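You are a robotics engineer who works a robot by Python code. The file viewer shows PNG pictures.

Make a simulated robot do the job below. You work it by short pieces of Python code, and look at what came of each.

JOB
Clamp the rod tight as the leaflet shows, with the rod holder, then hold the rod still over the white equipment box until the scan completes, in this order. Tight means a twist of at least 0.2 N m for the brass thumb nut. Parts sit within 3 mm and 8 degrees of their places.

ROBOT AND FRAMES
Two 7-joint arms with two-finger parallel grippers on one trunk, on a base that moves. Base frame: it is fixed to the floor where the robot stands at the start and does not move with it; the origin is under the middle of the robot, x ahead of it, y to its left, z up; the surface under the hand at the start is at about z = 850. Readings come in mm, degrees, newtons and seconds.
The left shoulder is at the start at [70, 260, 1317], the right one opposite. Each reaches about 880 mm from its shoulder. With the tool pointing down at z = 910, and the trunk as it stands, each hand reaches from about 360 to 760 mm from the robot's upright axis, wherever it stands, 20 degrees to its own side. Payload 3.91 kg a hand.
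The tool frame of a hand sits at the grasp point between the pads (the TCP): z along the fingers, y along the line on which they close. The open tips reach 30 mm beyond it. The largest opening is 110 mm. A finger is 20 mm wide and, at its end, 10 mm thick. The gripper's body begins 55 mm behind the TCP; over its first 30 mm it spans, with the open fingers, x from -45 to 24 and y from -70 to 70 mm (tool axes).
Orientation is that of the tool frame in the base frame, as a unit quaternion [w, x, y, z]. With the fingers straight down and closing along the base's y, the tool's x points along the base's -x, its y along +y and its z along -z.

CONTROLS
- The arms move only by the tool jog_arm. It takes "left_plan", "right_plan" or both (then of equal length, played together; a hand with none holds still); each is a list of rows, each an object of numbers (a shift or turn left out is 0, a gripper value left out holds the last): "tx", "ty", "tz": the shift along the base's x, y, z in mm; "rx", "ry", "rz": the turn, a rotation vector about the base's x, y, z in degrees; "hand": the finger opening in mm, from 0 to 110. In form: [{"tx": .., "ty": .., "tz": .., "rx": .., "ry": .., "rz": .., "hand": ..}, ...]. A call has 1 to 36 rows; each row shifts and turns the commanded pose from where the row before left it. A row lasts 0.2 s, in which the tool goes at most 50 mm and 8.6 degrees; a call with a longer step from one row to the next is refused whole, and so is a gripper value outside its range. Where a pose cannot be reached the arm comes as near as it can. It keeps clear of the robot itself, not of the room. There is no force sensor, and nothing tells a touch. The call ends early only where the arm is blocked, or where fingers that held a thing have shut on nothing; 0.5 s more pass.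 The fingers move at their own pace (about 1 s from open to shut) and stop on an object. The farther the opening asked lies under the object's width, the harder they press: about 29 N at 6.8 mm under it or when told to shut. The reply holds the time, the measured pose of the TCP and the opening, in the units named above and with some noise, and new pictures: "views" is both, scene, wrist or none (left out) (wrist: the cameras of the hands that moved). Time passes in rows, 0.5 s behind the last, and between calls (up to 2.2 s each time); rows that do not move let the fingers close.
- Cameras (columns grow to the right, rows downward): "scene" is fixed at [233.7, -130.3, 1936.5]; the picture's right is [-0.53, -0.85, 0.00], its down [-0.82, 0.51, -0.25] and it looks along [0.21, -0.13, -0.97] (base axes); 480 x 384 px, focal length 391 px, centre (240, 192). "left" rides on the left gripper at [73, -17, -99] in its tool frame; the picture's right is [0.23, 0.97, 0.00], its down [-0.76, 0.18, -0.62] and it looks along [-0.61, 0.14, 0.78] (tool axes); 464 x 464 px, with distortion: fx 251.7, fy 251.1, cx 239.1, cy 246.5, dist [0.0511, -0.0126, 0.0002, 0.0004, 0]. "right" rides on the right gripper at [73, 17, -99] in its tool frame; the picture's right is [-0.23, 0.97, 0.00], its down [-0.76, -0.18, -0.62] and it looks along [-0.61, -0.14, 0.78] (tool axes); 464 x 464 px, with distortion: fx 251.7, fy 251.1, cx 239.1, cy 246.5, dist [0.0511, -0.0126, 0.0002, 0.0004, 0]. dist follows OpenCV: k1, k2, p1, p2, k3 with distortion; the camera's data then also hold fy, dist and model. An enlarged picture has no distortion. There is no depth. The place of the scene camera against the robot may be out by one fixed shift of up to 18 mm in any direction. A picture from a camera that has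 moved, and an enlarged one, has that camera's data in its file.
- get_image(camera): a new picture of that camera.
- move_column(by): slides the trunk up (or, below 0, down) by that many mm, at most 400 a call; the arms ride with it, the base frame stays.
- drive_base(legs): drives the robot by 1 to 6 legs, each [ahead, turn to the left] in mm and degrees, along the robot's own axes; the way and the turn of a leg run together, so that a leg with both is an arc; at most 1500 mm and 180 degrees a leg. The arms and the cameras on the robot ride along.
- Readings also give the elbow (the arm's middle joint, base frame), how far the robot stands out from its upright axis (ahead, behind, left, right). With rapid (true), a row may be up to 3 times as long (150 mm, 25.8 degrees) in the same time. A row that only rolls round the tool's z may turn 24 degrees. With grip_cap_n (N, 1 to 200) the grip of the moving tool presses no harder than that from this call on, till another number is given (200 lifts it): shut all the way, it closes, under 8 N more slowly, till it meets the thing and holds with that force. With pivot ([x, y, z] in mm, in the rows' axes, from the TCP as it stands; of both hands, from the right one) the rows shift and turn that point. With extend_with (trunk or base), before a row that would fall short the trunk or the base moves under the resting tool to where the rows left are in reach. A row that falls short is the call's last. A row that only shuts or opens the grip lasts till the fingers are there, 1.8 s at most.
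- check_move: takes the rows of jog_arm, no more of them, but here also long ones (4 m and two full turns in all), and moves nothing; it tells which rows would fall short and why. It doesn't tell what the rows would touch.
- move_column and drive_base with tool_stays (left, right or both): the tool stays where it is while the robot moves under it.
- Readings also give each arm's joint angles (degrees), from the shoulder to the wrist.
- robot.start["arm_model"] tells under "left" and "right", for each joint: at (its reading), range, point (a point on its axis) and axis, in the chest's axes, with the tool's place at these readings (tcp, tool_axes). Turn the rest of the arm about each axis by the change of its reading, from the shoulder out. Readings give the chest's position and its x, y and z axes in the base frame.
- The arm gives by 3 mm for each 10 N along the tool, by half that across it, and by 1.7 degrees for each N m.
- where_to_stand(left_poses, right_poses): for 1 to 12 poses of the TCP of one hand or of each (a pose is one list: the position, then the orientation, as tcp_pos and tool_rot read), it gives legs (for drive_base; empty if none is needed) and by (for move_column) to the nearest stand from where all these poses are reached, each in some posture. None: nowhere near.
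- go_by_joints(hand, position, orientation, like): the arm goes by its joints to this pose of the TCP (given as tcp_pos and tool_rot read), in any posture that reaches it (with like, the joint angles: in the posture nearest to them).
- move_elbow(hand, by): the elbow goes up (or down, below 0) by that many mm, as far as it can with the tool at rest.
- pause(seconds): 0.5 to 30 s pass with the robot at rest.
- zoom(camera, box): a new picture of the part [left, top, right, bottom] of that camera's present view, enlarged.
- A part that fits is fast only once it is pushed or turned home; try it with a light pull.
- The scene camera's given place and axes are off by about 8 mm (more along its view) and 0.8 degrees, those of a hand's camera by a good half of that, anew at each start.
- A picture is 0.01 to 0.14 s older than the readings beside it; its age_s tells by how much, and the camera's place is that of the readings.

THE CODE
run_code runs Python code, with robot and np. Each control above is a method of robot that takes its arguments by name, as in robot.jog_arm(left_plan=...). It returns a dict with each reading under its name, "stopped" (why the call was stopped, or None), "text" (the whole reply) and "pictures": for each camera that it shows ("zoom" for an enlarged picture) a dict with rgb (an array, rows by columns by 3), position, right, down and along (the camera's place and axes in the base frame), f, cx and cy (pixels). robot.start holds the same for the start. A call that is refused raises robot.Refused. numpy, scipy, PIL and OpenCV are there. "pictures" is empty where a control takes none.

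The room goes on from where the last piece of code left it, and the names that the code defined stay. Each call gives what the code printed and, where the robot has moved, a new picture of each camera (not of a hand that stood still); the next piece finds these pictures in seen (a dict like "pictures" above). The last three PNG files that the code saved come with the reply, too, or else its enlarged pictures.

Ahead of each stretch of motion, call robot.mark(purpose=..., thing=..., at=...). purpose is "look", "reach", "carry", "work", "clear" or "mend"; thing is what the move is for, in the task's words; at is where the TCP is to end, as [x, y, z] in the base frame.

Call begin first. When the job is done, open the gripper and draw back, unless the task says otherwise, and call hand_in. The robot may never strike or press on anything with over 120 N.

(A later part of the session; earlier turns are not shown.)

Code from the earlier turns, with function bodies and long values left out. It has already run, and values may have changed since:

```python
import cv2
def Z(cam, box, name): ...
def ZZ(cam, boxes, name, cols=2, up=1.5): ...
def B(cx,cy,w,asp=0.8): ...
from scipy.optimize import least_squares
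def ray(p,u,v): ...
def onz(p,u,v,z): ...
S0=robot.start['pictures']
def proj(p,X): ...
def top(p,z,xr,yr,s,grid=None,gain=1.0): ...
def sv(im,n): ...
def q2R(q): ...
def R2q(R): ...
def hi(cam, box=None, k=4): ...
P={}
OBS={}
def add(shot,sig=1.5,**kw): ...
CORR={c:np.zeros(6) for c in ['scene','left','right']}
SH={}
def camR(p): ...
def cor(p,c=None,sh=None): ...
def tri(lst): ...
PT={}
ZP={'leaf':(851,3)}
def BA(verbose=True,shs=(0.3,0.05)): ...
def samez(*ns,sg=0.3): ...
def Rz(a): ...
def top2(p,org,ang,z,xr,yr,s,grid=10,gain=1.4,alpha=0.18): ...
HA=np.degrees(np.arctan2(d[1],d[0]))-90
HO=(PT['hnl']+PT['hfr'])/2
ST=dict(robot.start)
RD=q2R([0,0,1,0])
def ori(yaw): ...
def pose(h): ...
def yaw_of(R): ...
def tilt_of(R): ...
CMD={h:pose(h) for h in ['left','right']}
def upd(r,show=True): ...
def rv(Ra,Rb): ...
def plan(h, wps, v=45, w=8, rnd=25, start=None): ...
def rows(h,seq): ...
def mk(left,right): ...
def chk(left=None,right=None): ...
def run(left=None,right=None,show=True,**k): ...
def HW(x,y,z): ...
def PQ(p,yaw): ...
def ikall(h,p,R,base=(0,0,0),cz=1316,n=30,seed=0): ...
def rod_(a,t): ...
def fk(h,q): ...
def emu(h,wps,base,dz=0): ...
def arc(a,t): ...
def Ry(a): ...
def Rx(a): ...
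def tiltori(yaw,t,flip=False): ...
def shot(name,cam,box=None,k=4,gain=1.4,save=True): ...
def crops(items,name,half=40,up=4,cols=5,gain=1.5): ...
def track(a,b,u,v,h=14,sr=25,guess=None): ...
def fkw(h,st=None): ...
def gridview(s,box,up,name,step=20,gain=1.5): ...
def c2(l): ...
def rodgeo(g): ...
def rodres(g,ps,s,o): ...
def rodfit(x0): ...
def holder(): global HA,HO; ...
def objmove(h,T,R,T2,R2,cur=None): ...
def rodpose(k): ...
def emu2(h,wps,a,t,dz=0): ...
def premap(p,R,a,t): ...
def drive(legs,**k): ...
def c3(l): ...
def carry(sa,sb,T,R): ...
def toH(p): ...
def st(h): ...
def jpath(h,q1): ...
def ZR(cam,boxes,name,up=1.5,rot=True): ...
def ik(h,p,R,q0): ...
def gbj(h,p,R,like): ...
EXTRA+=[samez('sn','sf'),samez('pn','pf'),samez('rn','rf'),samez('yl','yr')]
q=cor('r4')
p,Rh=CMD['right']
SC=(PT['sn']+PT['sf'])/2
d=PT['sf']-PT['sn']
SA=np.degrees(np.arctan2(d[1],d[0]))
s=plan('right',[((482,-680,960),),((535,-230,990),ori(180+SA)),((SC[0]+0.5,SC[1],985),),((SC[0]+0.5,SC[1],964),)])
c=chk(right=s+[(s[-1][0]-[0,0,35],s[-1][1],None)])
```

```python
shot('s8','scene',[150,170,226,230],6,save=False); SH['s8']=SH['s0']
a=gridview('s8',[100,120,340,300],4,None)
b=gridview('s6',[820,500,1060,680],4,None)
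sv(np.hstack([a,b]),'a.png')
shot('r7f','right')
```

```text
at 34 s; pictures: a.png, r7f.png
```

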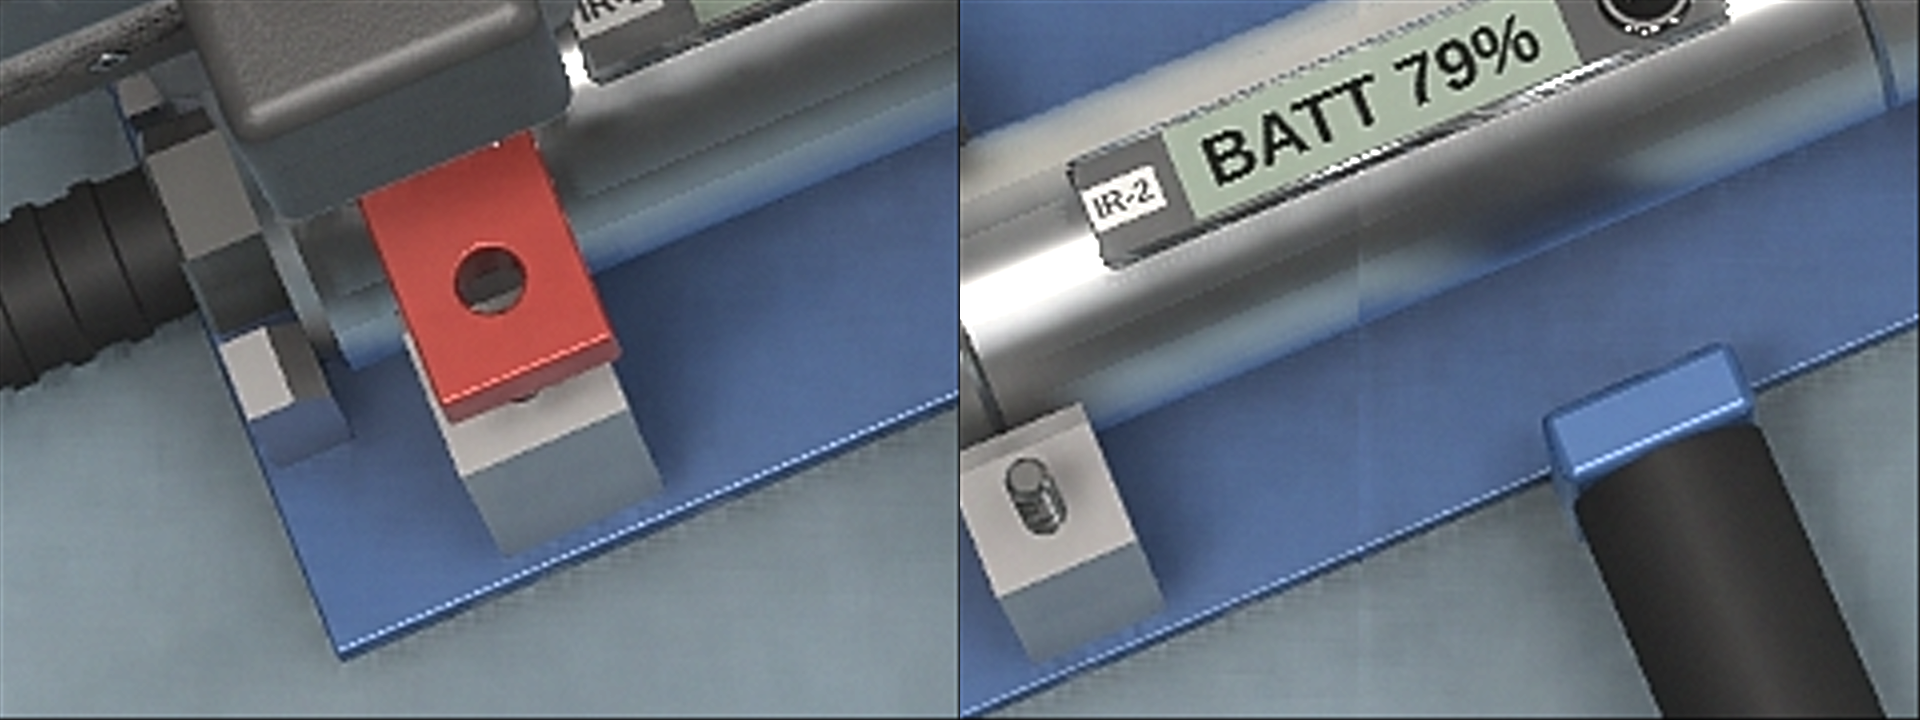

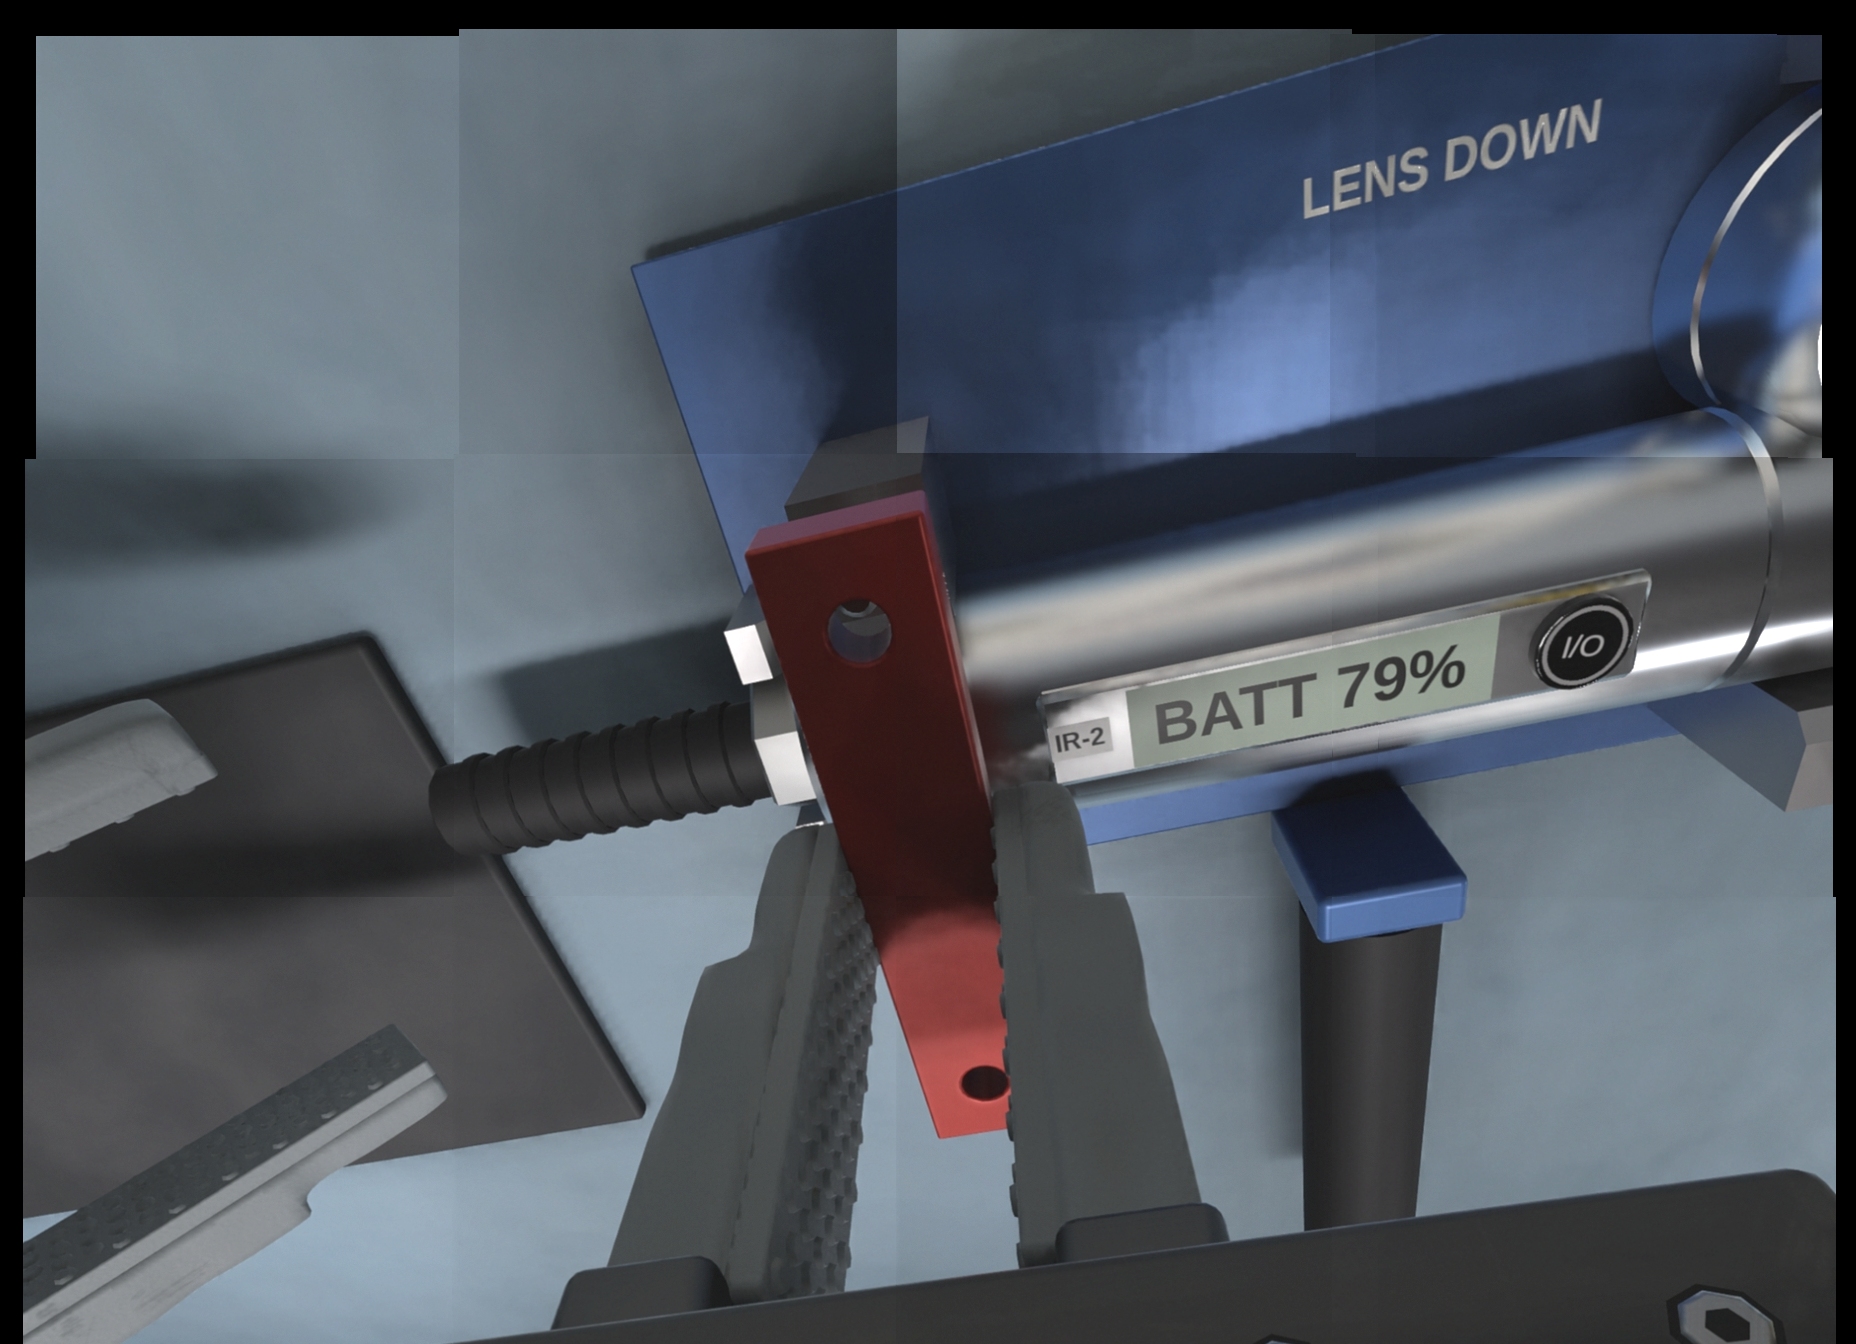

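```python
print([np.round(np.array(track('s0','s6',*OBS[('s0',n)][:2],h=10,sr=5))-[*OBS[('s0',n)][:2],0],2).tolist() for n in ['hnl','hfl','hnr','hfr','sn','sf','pn','pf']])
add('s0',0.6,An=(835.4,608.1),Anl=(825.8,634.4),D3=(879.25,555.5),D4=(870.75,532.75),D2=(974.75,515.5),IR=(860.75,549.25),sn=(836.7,618.7))
add('r7f',1.3,hfl=(633,267),D4=(1126,691),D3=(1133,771),D2=(1491,698),IR=(1080,739),An=(985,1083),Af=(859,633),Anl=(939,1138),Afl=(747,553),sf=(856,600,2),mnr=(643,1117,3),mfr=(369,638,3))
k=1/1.5
add('l8z',1.3,Afl=(888*k,640*k),sf=(792*k,466*k),sn=(134*k,347*k),pn=(227*k,404*k),pf=(801*k,504*k))
EXTRA+=[lambda C,S,X:[(np.linalg.norm(X['An']-X['Af'])-np.linalg.norm(X['rn']-X['rf']))/0.15],samez('An','Anl',sg=0.2),samez('Af','Afl',sg=0.2),samez('An','Af',sg=0.7)]
BA(verbose=False,shs=(0.7,0.1)); holder(); print(CORR,SH['r7f'],SH['l8z'])
np.set_printoptions(precision=2)
for n in ['An','sn','Af','sf','Afl','Anl','D3']: print(n,toH(PT[n]))
def resid(s): print(s,{n:np.round(proj(cor(s),PT[n])-OBS[(s,n)][:2],1).tolist() for (t,n) in OBS if t==s and n in PT})
resid('r7f');resid('l8z');resid('s0')
```

```text
[[-0.07, -0.03, 0.99], [-0.08, -0.07, 1.0], [-0.02, -0.0, 0.99], [-0.0, 0.03, 0.99], [-0.03, -0.07, 0.93], [-0.02, 0.04, 0.98], [-0.01, 0.07, 0.98], [0.02, -0.04, 1.0]]
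Traceback (most recent call last):
  File "code37", line 7, in <module>
    BA(verbose=False,shs=(0.7,0.1)); holder(); print(CORR,SH['r7f'],SH['l8z'])
    ~~^^^^^^^^^^^^^^^^^^^^^^^^^^^^^
  File "code9", line 57, in BA
    sol=least_squares(f,x0,loss='soft_l1',f_scale=2)
  File "code9", line 55, in f
    for g in EXTRA: r.append(np.ravel(g(C,S,X)))
                                      ~^^^^^^^
  File "code37", line 6, in <lambda>
    EXTRA+=[lambda C,S,X:[(np.linalg.norm(X['An']-X['Af'])-np.linalg.norm(X['rn']-X['rf']))/0.15],samez('An','Anl',sg=0.2),samez('Af','Afl',sg=0.2),samez('An','Af',sg=0.7)]
                                                  ~^^^^^^
KeyError: 'Af'
at 34 s; pictures: none, as the robot has not moved
```

```python
uv=proj(cor('l8z'),onz(cor('r7f'),859,633,945)); add('l8z',Af=(uv[0],uv[1],300))
BA(verbose=False,shs=(0.7,0.1)); holder(); print(CORR,SH['r7f'],SH['l8z'])
np.set_printoptions(precision=2)
for n in ['An','sn','Af','sf','Afl','Anl','D3']: print(n,toH(PT[n]))
def resid(s): print(s,{n:np.round(proj(cor(s),PT[n])-OBS[(s,n)][:2],1).tolist() for (t,n) in OBS if t==s and n in PT})
resid('r7f');resid('l8z');resid('s0')
```

```text
-7.713554141391242 [ 545.3 -242.3  860.2]
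{'scene': array([ 0.6, -4.2, 14.9,  0.6,  0.8, -0.7]), 'left': array([0.5, 2.5, 4.8, 0.2, 0.1, 0.1]), 'right': array([ 2.4, -2.3,  3.9, -0. ,  0.5, -0.6])} [ 0.  -0.8 -0.6  0.1 -0.  -0. ] [ 0.3 -0.  -0.   0.   0.   0. ]
An [-49.06  77.33 944.25]
sn [-50.04  79.26 926.94]
Af [ 22.75  76.63 944.28]
sf [ 21.68  78.82 926.95]
Afl [ 33.7   85.95 944.28]
Anl [-59.79  87.2  944.21]
D3 [-20.96  45.66 906.41]
r7f {'hfl': [-0.2, -0.1], 'D4': [0.3, -0.1], 'D3': [0.3, -0.1], 'D2': [-0.1, 0.0], 'IR': [-0.0, 0.0], 'An': [-0.5, -0.3], 'Af': [0.0, 0.1], 'Anl': [0.3, 0.3], 'Afl': [0.2, 0.3], 'sf': [-0.4, -1.9], 'mnr': [0.8, -1.9], 'mfr': [-2.2, 2.1]}
l8z {'Afl': [0.6, -0.0], 'sf': [-0.7, 0.1], 'sn': [0.1, -0.0], 'pn': [0.1, -0.6], 'pf': [0.0, 0.5], 'Af': [5.3, -3.2]}
s0 {'hfl': [0.1, 0.2], 'hnl': [0.4, 1.5], 'hfr': [-1.3, -0.3], 'hnr': [0.1, -0.3], 'sn': [0.0, 0.5], 'sf': [-0.3, 0.1], 'mnr': [-0.6, 0.2], 'mfr': [-0.5, -1.5], 'mfl': [0.0, 0.8], 'H': [-0.3, 0.1], 'n1': [0.2, 0.4], 'n2': [-0.2, 0.1], 'rf': [-0.6, 0.0], 'yl': [0.2, -0.2], 'leaf': [0.0, -0.0], 'Hfl': [0.2, -1.3], 'Hfr': [0.1, -1.3], 'Hnl': [1.1, 0.0], 'Hnr': [0.9, 2.7], 'io': [0.4, -0.7], 'ir': [1.0, 0.2], 'd1': [0.0, -1.1], 'd2': [0.7, -0.5], 'd3': [-0.0, 0.0], 'd4': [-0.4, -0.4], 'leafl': [-0.4, 0.5], 'pt': [0.4, 0.1], 'pb': [-0.1, 0.1], 'pn': [-0.0, -0.2], 'pf': [-0.2, -0.2], 'An': [0.3, 0.0], 'Anl': [-0.2, -0.1], 'D3': [-0.2, 0.1], 'D4': [-0.2, 0.1], 'D2': [0.0, -0.0], 'IR': [0.0, -0.0]}
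at 34 s; pictures: none, as the robot has not moved
```

```python
def nudge(h,dx=0,dy=0,dz=0,yaw=0,v=10,show=False,**k):
    p,R=CMD[h]; r=run(**{h:plan(h,[(p+Rz(HA)@np.array([dx,dy,dz]),Rz(yaw)@R)],v=v)},show=show,**k)
    print('stopped',r['stopped'],'cmd',toH(CMD[h][0]),'read',toH(pose(h)[0]),'cam',toH(st(h)[0]),'w',ST[h+'_gripper_width'],'rot err',rv(CMD[h][1],st(h)[1]))
def pnp(s,obs,sig=(1.0,0.12)):
    def f(x):
        q=cor(P[s],None,x); return np.concatenate([(proj(q,PT[n])-uv)/1.0 for n,uv in obs.items()]+[x/np.repeat(sig,3)])
    sol=least_squares(f,np.zeros(6),loss='soft_l1'); SH[s]=sol.x; print('pnp',sol.x,'res',np.abs(sol.fun[:-6]).max())
def autopnp(a,b,names,h=16):
    obs={}
    for n in names:
        u0=proj(cor(a),PT[n]); g=proj(cor(P[b]),PT[n]); u,v,c=track(a,b,*u0,h=h,sr=20,guess=g)
        if c>0.8: obs[n]=np.array([u,v])
    print(list(obs)); pnp(b,obs)
nudge('right',-1.0,2.05,-5,0.2)
shot('r8','right',save=False)
autopnp('r7f','r8',['hfl','D4','D3','D2','IR','mnr','mfr'])
for a,b in [('An','sn'),('Af','sf')]: print(toH(carry('r7f','r8',PT[a],np.eye(3))[0])-toH(PT[b]))
gridview('r8',[740,500,1000,760],3,'a.png',gain=2.5)
```

```text
stopped None cmd [-14.33  80.6  959.  ] read [-14.36  80.34 959.3 ] cam [-14.54  80.51 959.15] w 19.1 rot err [ 0.03 -0.22 -0.32]
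['hfl', 'D4', 'D3', 'D2', 'IR', 'mfr']
pnp [ 0.24 -0.67 -0.72  0.02 -0.04 -0.03] res 0.2931711232699854
[ 0.11  1.42 13.13]
[ 0.2   1.22 13.14]
at 35 s; pictures: scene, right, a.png
```

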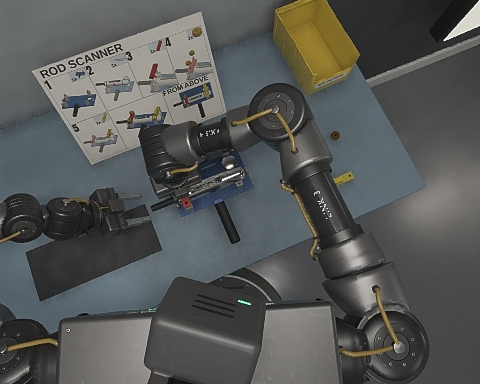

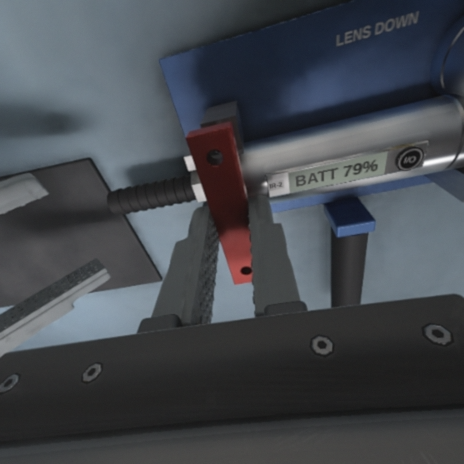

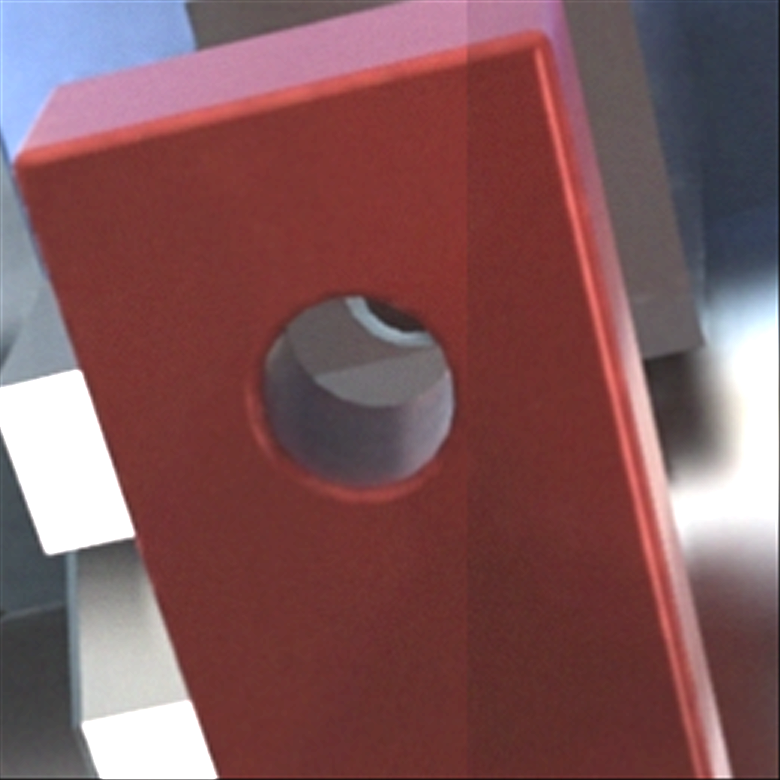

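```python
def HD(dx,dy,dz): return Rz(HA)@np.array([dx,dy,dz],float)
p,Rh=CMD['right']; p=p+HD(-0.2,-1.25,0); Rh=Rz(0.1)@Rh
run(right=[(p-[0,0,z],Rh,None) for z in (0.7,1.5,3,5,8,12)])
print(toH(st('right')[0]),toH(CMD['right'][0]))
def side(n='lz',name='b.png',box=[160,200,310,300],up=1.2):
    shot(n,'left',box,6,save=False); gridview(n,[0,0,2000,2000],up,name)
side('l9z')
```

```text
t 36.6 stopped None chest [136.9, -29.1, 1314.3] base [136.4, -31.9, -28.0]
  left [562.  -35.1 934.7] yaw -98.3 tilt [-44.61, 6.64] w 56.4 err [ 0.73 -0.37 -0.3 ] [-0.09, 0.13, -0.34] q [62.0, 62.0, -103.0, 127.0, -19.0, -16.0, 59.0]
  right [ 540.8 -161.9  946.9] yaw 172.2 tilt [0.22, -0.13] w 19.1 err [-0.71 -0.14 -0.1 ] [0.22, -0.13, -0.02] q [90.0, -13.0, -112.0, 88.0, -67.0, 0.0, -8.0]
[-14.78  79.5  947.16] [-14.53  79.35 947.  ]
at 37 s; pictures: scene, right, b.png
```

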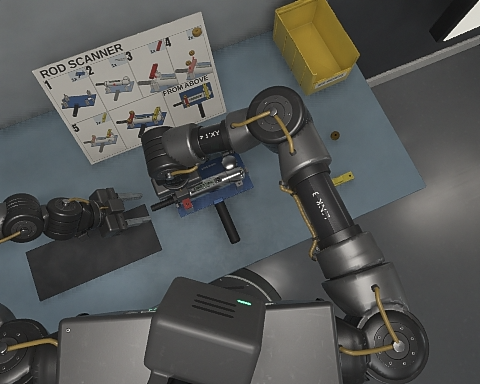

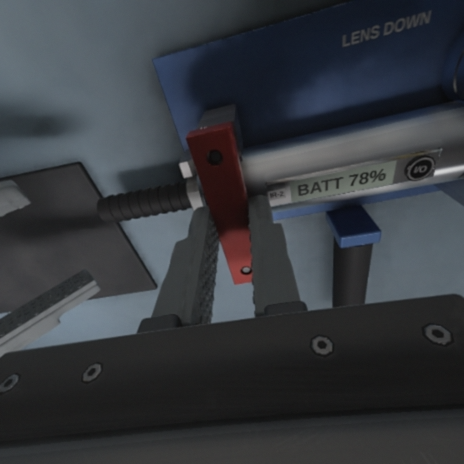

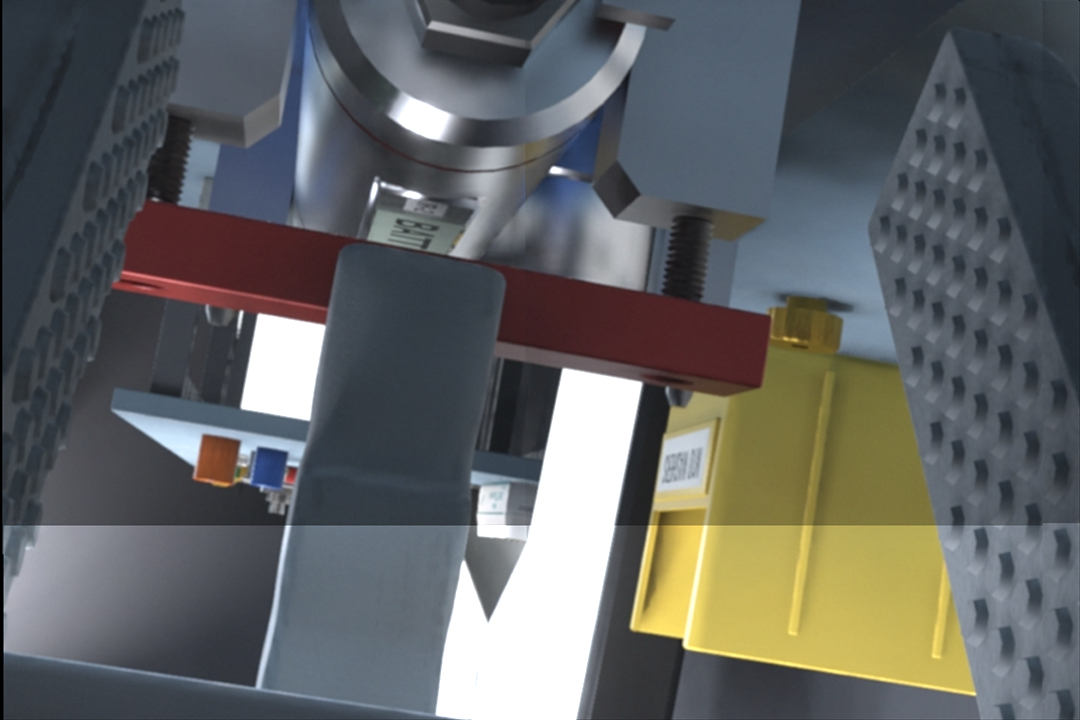

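```python
p,Rh=CMD['right']
run(right=plan('right',[(p-[0,0,13],)],v=6),show=False); print(toH(st('right')[0]),toH(CMD['right'][0]))
p,Rh=CMD['right']; N2=PT['n2']
s=[(p,Rh,32)]+plan('right',[(p+[0,0,50],),((N2[0]+5,N2[1]+40,960),ori(245),40),((N2[0],N2[1],935),ori(250)),((N2[0],N2[1],910),)])
c=chk(right=s+[(s[-1][0]-[0,0,26],s[-1][1],None)])
if 'every row' in c['text']:
    robot.mark(purpose='reach',thing='brass thumb nut',at=[N2[0],N2[1],884])
    run(right=s,left=[(*CMD['left'],76)])
    print(st('right')[0])
    side('l10z'); shot('r9','right',[112,96,336,320],4)
```

```text
[-14.27  79.11 933.7 ] [-14.53  79.35 934.  ]
every row is in reach
t 41.6 stopped None chest [135.6, -28.6, 1313.5] base [136.4, -31.9, -28.0]
  left [561.7 -35.  934.4] yaw -97.7 tilt [-44.67, 6.27] w 76.3 err [ 0.43 -0.27 -0.6 ] [-0.08, 0.17, 0.17] q [62.0, 62.0, -103.0, 128.0, -19.0, -16.0, 60.0]
  right [ 477.  -630.2  909.9] yaw -110.1 tilt [0.12, 0.23] w 39.9 err [-1.   -0.46 -0.1 ] [0.12, 0.23, -0.11] q [92.0, 34.0, -128.0, 74.0, -54.0, 11.0, -144.0]
[ 476.07 -628.9   909.76]
at 42 s; pictures: scene, right, left, b.png, r9.png
```

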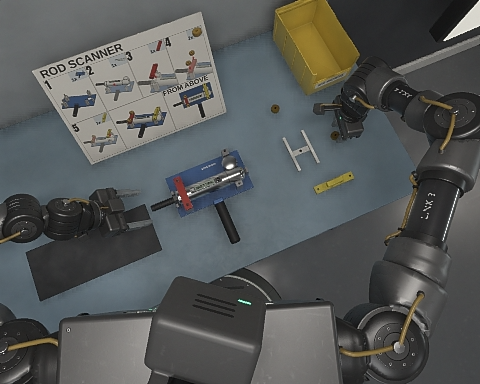

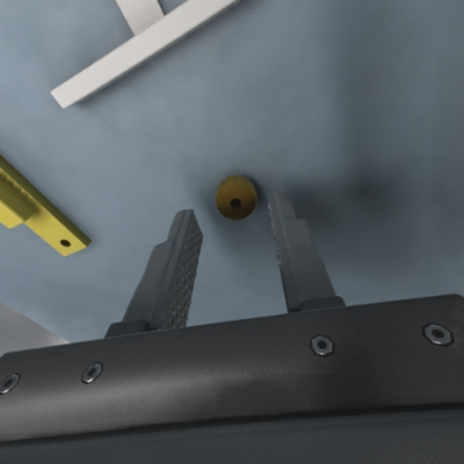

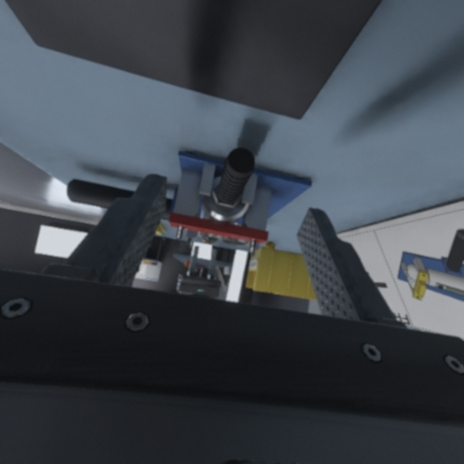

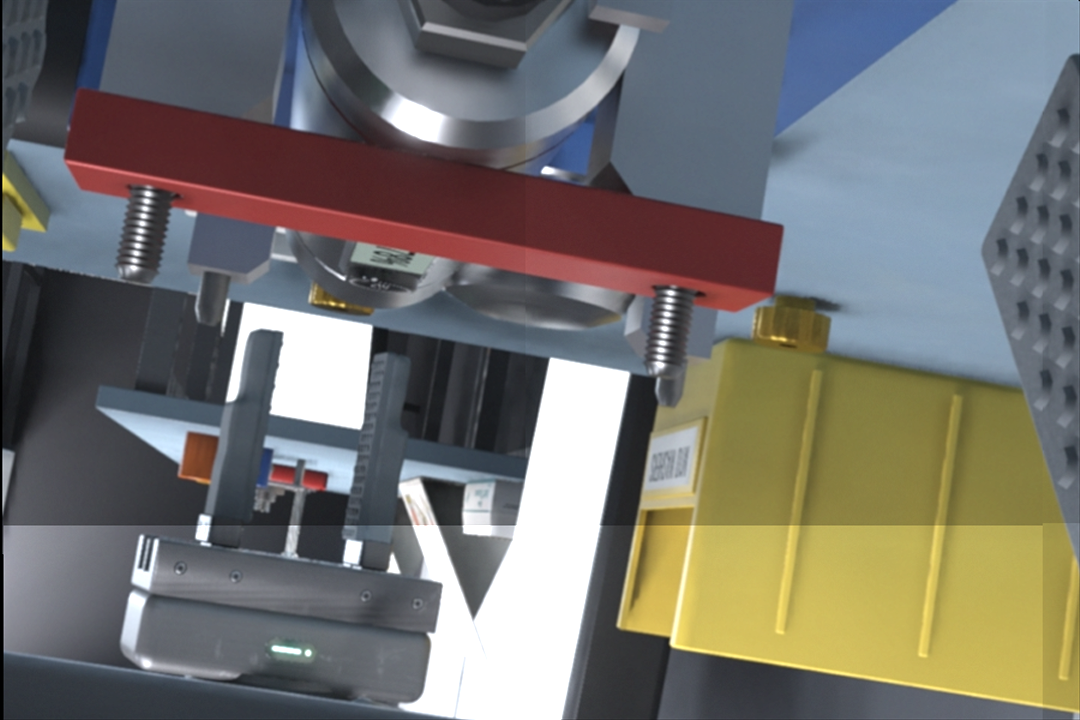

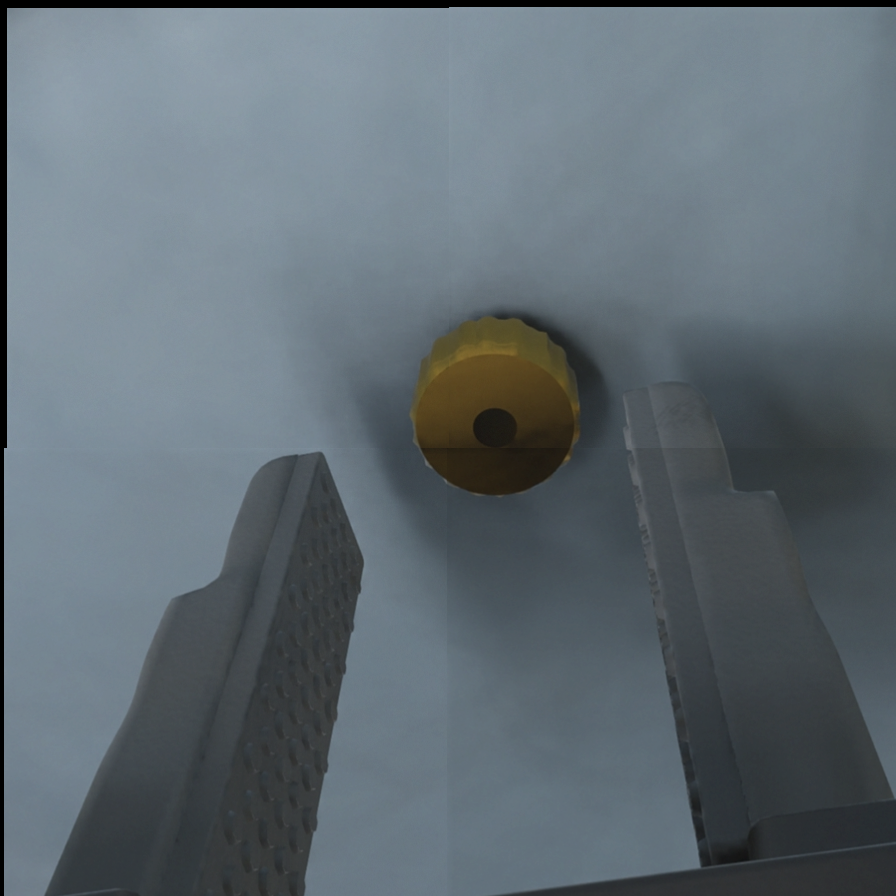

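```python
def intool(s,X):
    p=P[s]; h=p['cam']; R=camR(p)@(RD.T@camR(S0[h])).T; T=p['position']-R@np.array([73,-17 if h=='left' else 17,-99]); return R.T@(X-T)
q=cor(P['r9']); X=onz(q,495,427.5,869.2); print(X,PT['n2'],intool('r9',X))
c=[intool('r9',onz(q,*uv,883)) for uv in [(321,451),(623,391),(364,566)]]; print(c)
ZR('left',[[120,240,180,300],[20,210,110,300]],'a.png')
```

```text
[ 477.15 -629.3   869.2 ] [ 478.   -629.74  869.2 ] [-0.04  1.2  40.56]
[array([  8.9 , -21.18,  26.79]), array([ 8.96, 20.75, 26.75]), array([-11.22, -21.35,  26.77])]
at 42 s; pictures: a.png
```

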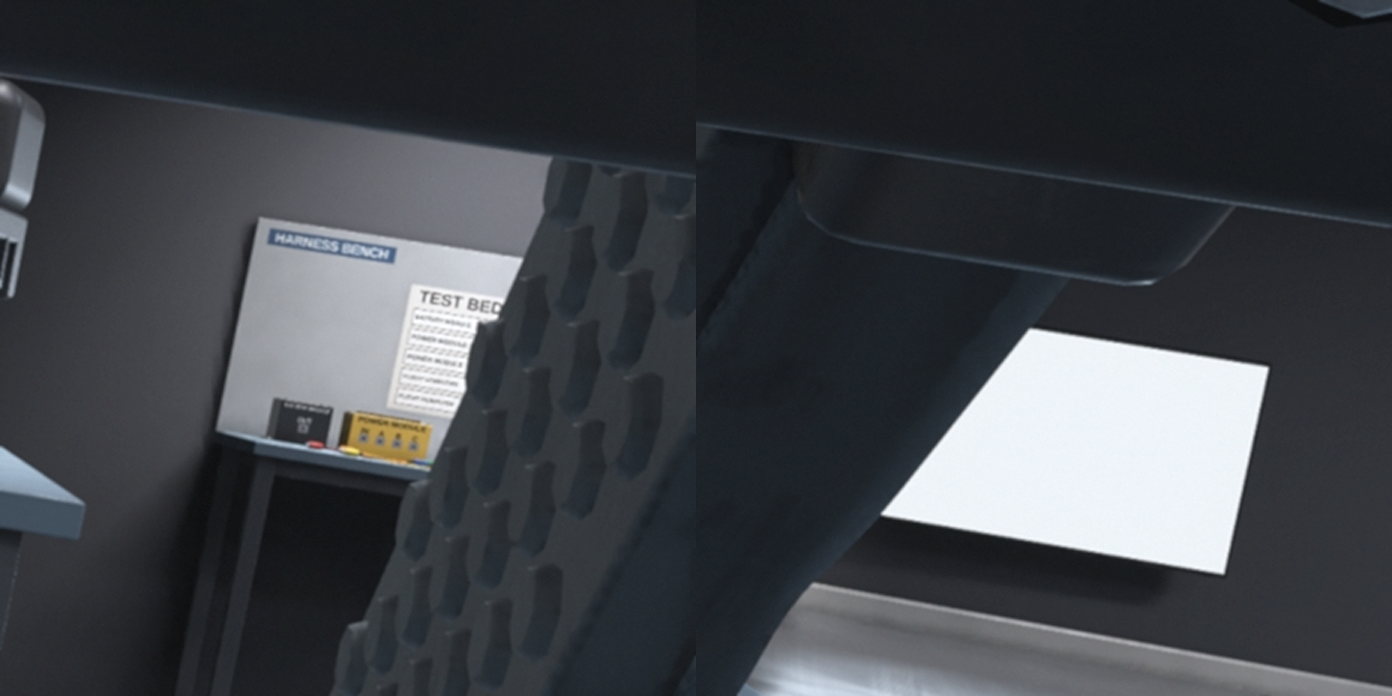

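```python
s=plan('right',[((477.6,-629.6,884),)],v=13); s+=[(s[-1][0],s[-1][1],0)]
run(right=s,grip_cap_n=20,show=False); print(st('right')[0],ST['right_gripper_width'])
shot('r10','right',[180,160,296,276],4,save=False)
SN=PT['sn'].copy(); SF=PT['sf'].copy()
s=plan('right',[((480,-620,955),),((SN[0],SN[1]-50,990),ori(320)),((SN[0],SN[1],985),ori(325)),((SN[0],SN[1],970),),((SN[0],SN[1],964),)])
c=chk(right=s+[(s[-1][0]-[0,0,15],s[-1][1],None)])
if 'every row' in c['text'] and 20<ST['right_gripper_width']<28:
    robot.mark(purpose='carry',thing='brass thumb nut',at=[SN[0],SN[1],957])
    r=run(right=s); print(toH(st('right')[0]),toH(CMD['right'][0]),r['text'])
    shot('r11','right'); side('l11z',box=[150,200,300,300])
```

```text
[ 477.88 -629.46  883.21] 24.1
every row is in reach
t 47.6 stopped None chest [135.6, -29.1, 1311.2] base [136.4, -31.9, -28.0]
  left [562.1 -35.7 934.6] yaw -97.7 tilt [-44.67, 6.27] w 76.3 err [ 0.83 -0.97 -0.4 ] [-0.08, 0.17, 0.17] q [62.0, 62.0, -103.0, 128.0, -19.0, -16.0, 60.0]
  right [ 505.9 -156.7  962.5] yaw -35.3 tilt [-0.03, -0.11] w 24.1 err [-0.4   0.38 -1.5 ] [-0.03, -0.11, -0.28] q [97.0, -14.0, -117.0, 100.0, -60.0, 2.0, -150.0]
[-50.49  80.01 963.6 ] [-50.04  79.26 964.  ] time: 47.6
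left_tcp_pos: [562.1, -35.7, 934.6]
left_tool_rot: [0.251, 0.696, 0.607, -0.29]
left_gripper_width: 76.3
left_joint angles: [62.2, 61.9, -103.1, 128.0, -19.4, -16.5, 59.9]
left_elbow: [626.5, 367.7, 1207.1]
right_tcp_pos: [505.9, -156.7, 962.5]
right_tool_rot: [0.001, 0.303, 0.953, 0.0]
right_gripper_width: 24.1
right_joint angles: [97.4, -14.1, -117.0, 100.1, -60.4, 2.1, -149.5]
right_elbow: [446.1, -354.7, 1343.7]
right joints allow a turn about the tool's z of: [330.0, -30.0]
trunk travel left (down, up): [-823.0, 117.0]
robot x, y, heading: [136.4, -31.9, -28.0]
stands out: [502.0, 284.0, 650.0, 330.0]
chest position: [135.6, -29.1, 1311.2]
chest axes: [[0.8839, -0.4676, -0.0005], [0.4676, 0.8839, 0.0004], [0.0002, -0.0006, 1.0]]
at 48 s; pictures: scene, right, r11.png, b.png
```

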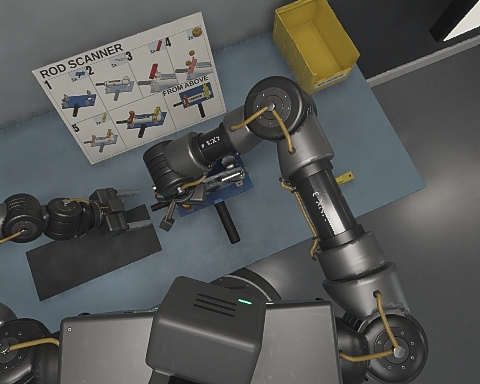

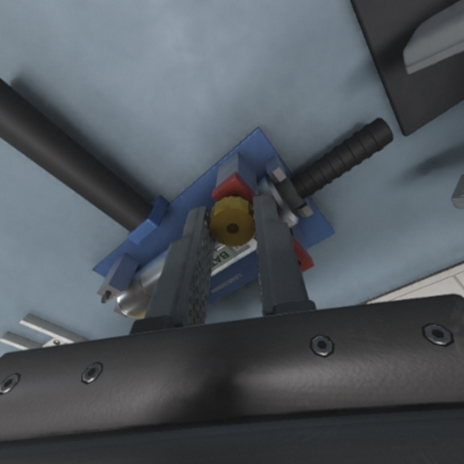

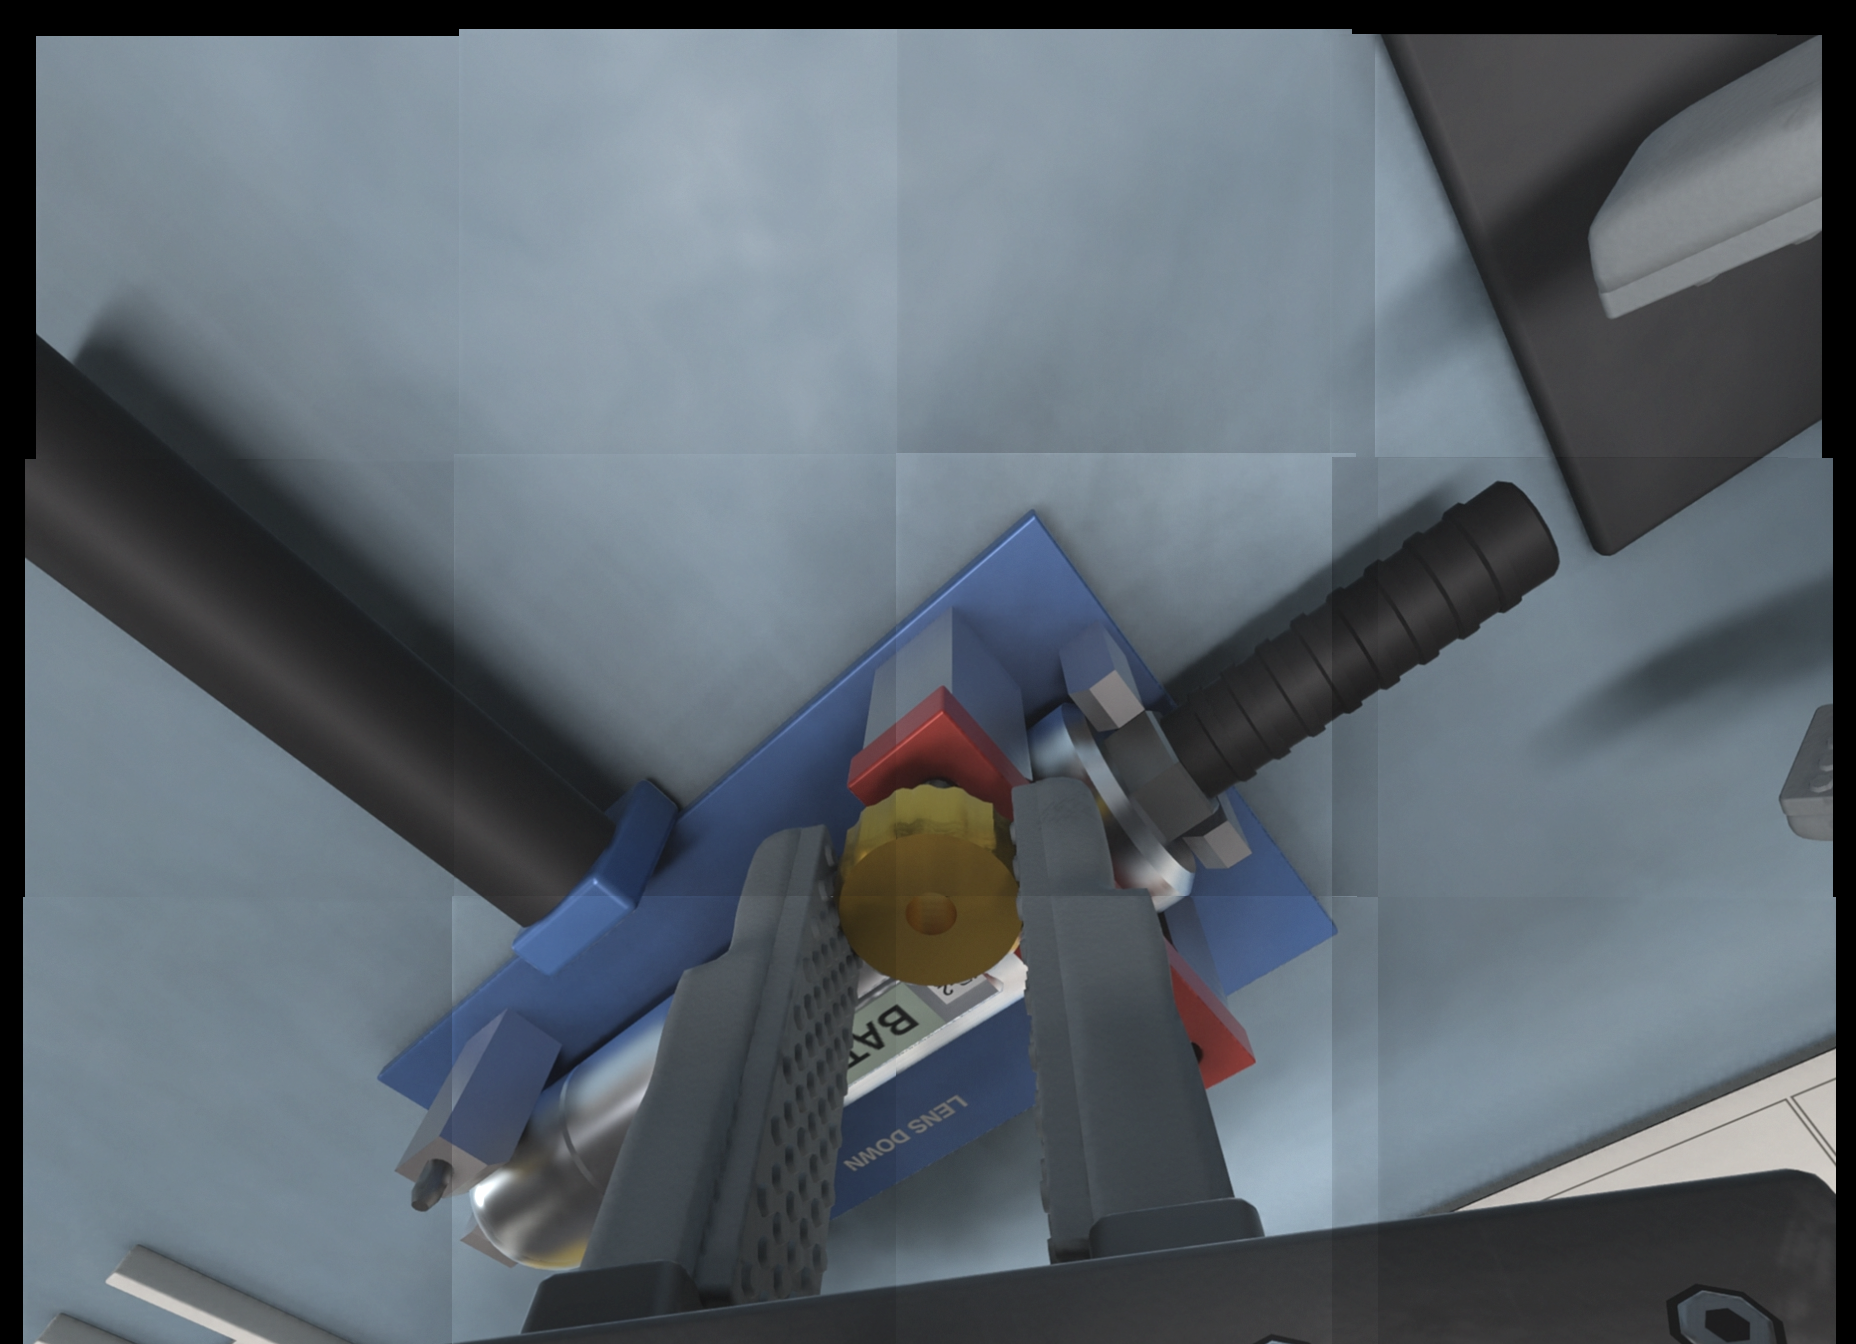

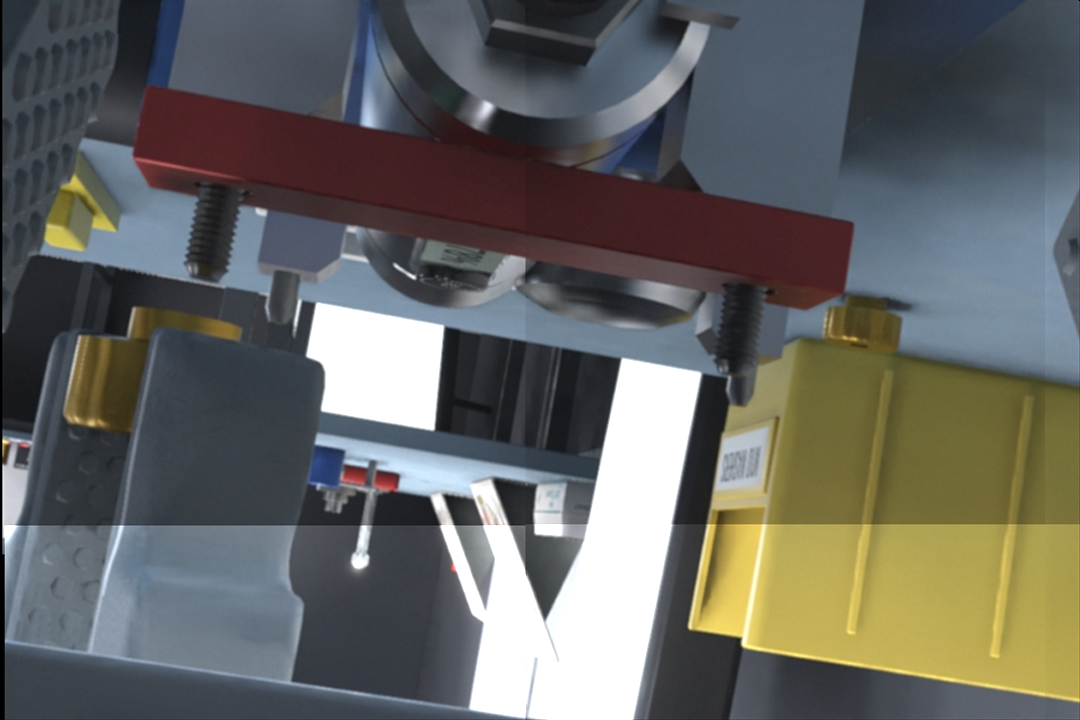

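```python
add('r11',1.3,hnl=(1033,516),hnr=(378,1078),hfl=(1336,931),pn=(420,1206),D3=(917,989),D4=(966,1025),B1=(931,914))
k=1/1.2
add('l11z',1.3,sn=(203*k,279*k),sf=(731*k,373*k),pn=(278*k,322*k),pf=(739*k,402*k))
BA(verbose=False,shs=(0.7,0.1)); holder(); print(CORR,SH['r11'],SH['l11z']); resid('r11'); resid('l11z')
def nutfit(rs,ruv,ls,luv,h=16):
    f=lambda X: np.concatenate([proj(cor(rs),X+[0,0,h])-ruv,proj(cor(ls),X)-luv])
    s=least_squares(f,PT['sn']); print('res',s.fun); return s.x
X=nutfit('r11',(931,914),'l11z',(187.5*k,316*k))
print(toH(X),toH(PT['sn']),toH(st('right')[0]),toH(CMD['right'][0]),intool('r11',X))
```

```text
-7.76201796831235 [ 545.16 -242.05  860.6 ]
{'scene': array([-2.87, -7.84, 14.38,  0.46,  0.96, -0.75]), 'left': array([0.6 , 3.06, 4.49, 0.24, 0.1 , 0.08]), 'right': array([ 0.99, -2.73,  3.85, -0.1 ,  0.71, -0.57])} [-0.85 -0.52 -0.12  0.04  0.09 -0.01] [ 0.04  0.26  0.15 -0.06 -0.06  0.06]
r11 {'hnl': [1.3, -0.1], 'hnr': [0.7, 0.6], 'hfl': [2.5, -0.2], 'pn': [1.2, 0.3], 'D3': [-3.6, -1.0], 'D4': [-10.3, 0.2]}
l11z {'sn': [0.6, -0.6], 'sf': [0.0, 0.5], 'pn': [-0.3, -0.4], 'pf': [-0.7, 0.9]}
res [ 0.81  1.63 -1.59 -1.45]
[-51.23  78.47 932.57] [-49.75  79.42 927.55] [-50.43  79.69 963.6 ] [-49.98  78.95 964.  ] [ 0.22 -1.59 31.03]
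at 48 s; pictures: none, as the robot has not moved
```

```python
crops([('r11',n,*OBS[('r11',n)][:2]) for n in ['hnl','hnr','hfl','pn','D3','D4','B1']]+[('l11z','c1',133*k,308*k),('l11z','c2',242*k,324*k),('l11z','sn',203*k,279*k)],'a.png',half=30,up=4,cols=5)
del OBS[('r11','D3')],OBS[('r11','D4')]
BA(verbose=False,shs=(0.7,0.1)); holder(); print(CORR,SH['r11'],SH['l11z']); resid('r11'); resid('l11z')
X=nutfit('r11',(931,914),'l11z',(187.5*k,316*k))
print(toH(X),toH(PT['sn']),toH(st('right')[0]),toH(CMD['right'][0]),intool('r11',X))
```

```text
-7.815932552442433 [ 545.27 -242.17  860.18]
{'scene': array([-0.12, -5.8 , 14.92,  0.56,  0.84, -0.73]), 'left': array([0.56, 2.34, 5.03, 0.2 , 0.12, 0.14]), 'right': array([ 1.99, -2.89,  3.96, -0.08,  0.55, -0.59])} [-0.22 -0.54  0.04  0.03  0.01 -0.01] [-0.05  0.2   0.24 -0.05 -0.05  0.05]
r11 {'hnl': [-0.3, -0.2], 'hnr': [0.4, 0.6], 'hfl': [0.1, 0.0], 'pn': [-0.2, -0.6]}
l11z {'sn': [0.6, -0.7], 'sf': [-0.2, 0.5], 'pn': [0.1, -0.3], 'pf': [-0.8, 0.8]}
res [-0.11 -0.21  0.21  0.19]
[-51.    79.39 932.18] [-49.96  79.13 926.85] [-50.63  79.75 963.6 ] [-50.18  79.   964.  ] [ 0.23 -0.61 31.42]
at 48 s; pictures: a.png
```

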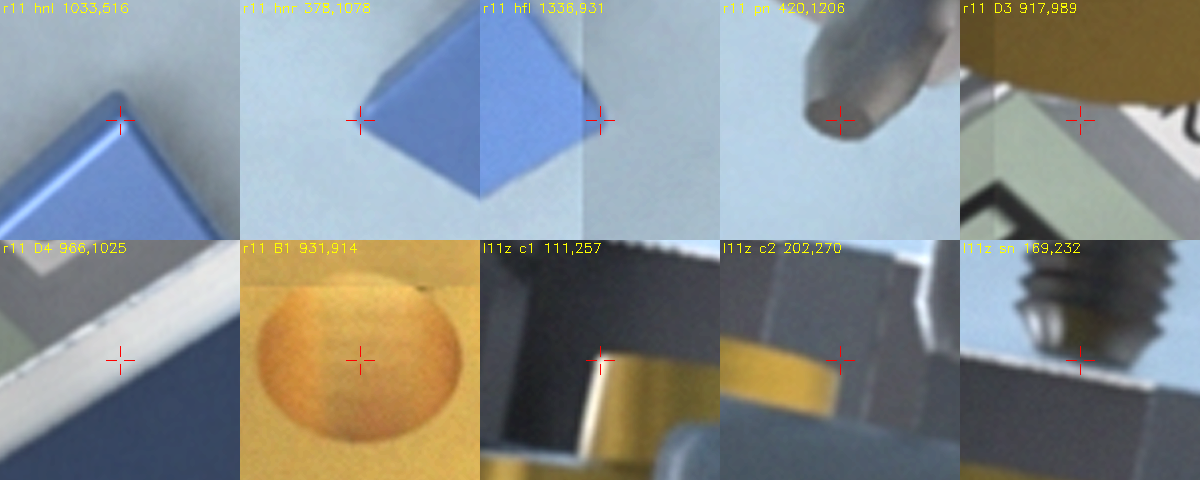

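```python
p,Rh=CMD['right']; p=p+HD(0.65,0.35,0)
run(right=[(p-[0,0,z],Rh,None) for z in (2,4,5,6,7,8,9)],show=False)
def stat(h='right'): print('t',ST['time'],'cmd',toH(CMD[h][0]),'read',toH(pose(h)[0]),'cam',toH(st(h)[0]),'w',ST[h+'_gripper_width'],'rot err',rv(CMD[h][1],st(h)[1]),'j7',ST[h+'_joint angles'][6])
stat()
def front(s,y=79,xr=(-75,45),zr=(895,960),sc=10,gain=1.6,grid=5):
    q=cor(s); xs=np.arange(xr[1],xr[0],-1/sc); zs=np.arange(zr[1],zr[0],-1/sc); Zz,Xx=np.meshgrid(zs,xs,indexing='ij')
    W=np.stack([Xx,np.full_like(Xx,y),Zz],-1)@Rz(HA).T+np.array([HO[0],HO[1],0]); uv=proj(q,W).astype(np.float32)
    im=np.clip(cv2.remap(q['rgb'],uv[...,0],uv[...,1],cv2.INTER_CUBIC)*gain,0,255).astype(np.uint8); ov=im.copy();T=[]
    for z in np.arange(zr[0],zr[1],grid): r=int((zr[1]-z)*sc); cv2.line(ov,(0,r),(3000,r),(0,255,0),1); T.append((str(z),(0,r+4)))
    for x in np.arange(xr[0],xr[1],grid): c=int((xr[1]-x)*sc); cv2.line(ov,(c,0),(c,3000),(0,255,0),1); T.append((str(x),(c-10,10)))
    im=cv2.addWeighted(im,0.85,ov,0.15,0)
    for t,xy in T: cv2.putText(im,t,xy,0,0.4,(255,255,0),1)
    return im
NS=[0]
def look(ref='l11z',feats=('sf','pf'),xr=(-75,45),name='a.png'):
    NS[0]+=1; n='lz%d'%NS[0]; shot(n,'left',[150,200,295,300],6,save=False); SH[n]=SH[ref]
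    a=front(n,xr=xr,sc=8)
    b=robot.zoom(camera='right',box=[192,180,272,260])['pictures']['zoom']; P['rz%d'%NS[0]]=dict(b,cam='right')
    b=cv2.resize(np.clip(b['rgb']*1.6,0,255).astype(np.uint8),(a.shape[0],a.shape[0]))
    sv(np.hstack([a,b]),name); return n
look()
```

```text
t 49.5 cmd [-49.53  79.35 955.  ] read [-49.65  80.27 954.1 ] cam [-48.95  80.47 953.09] w 24.1 rot err [-0.01 -0.2   0.14] j7 -150.6
at 50 s; pictures: scene, right, a.png
```

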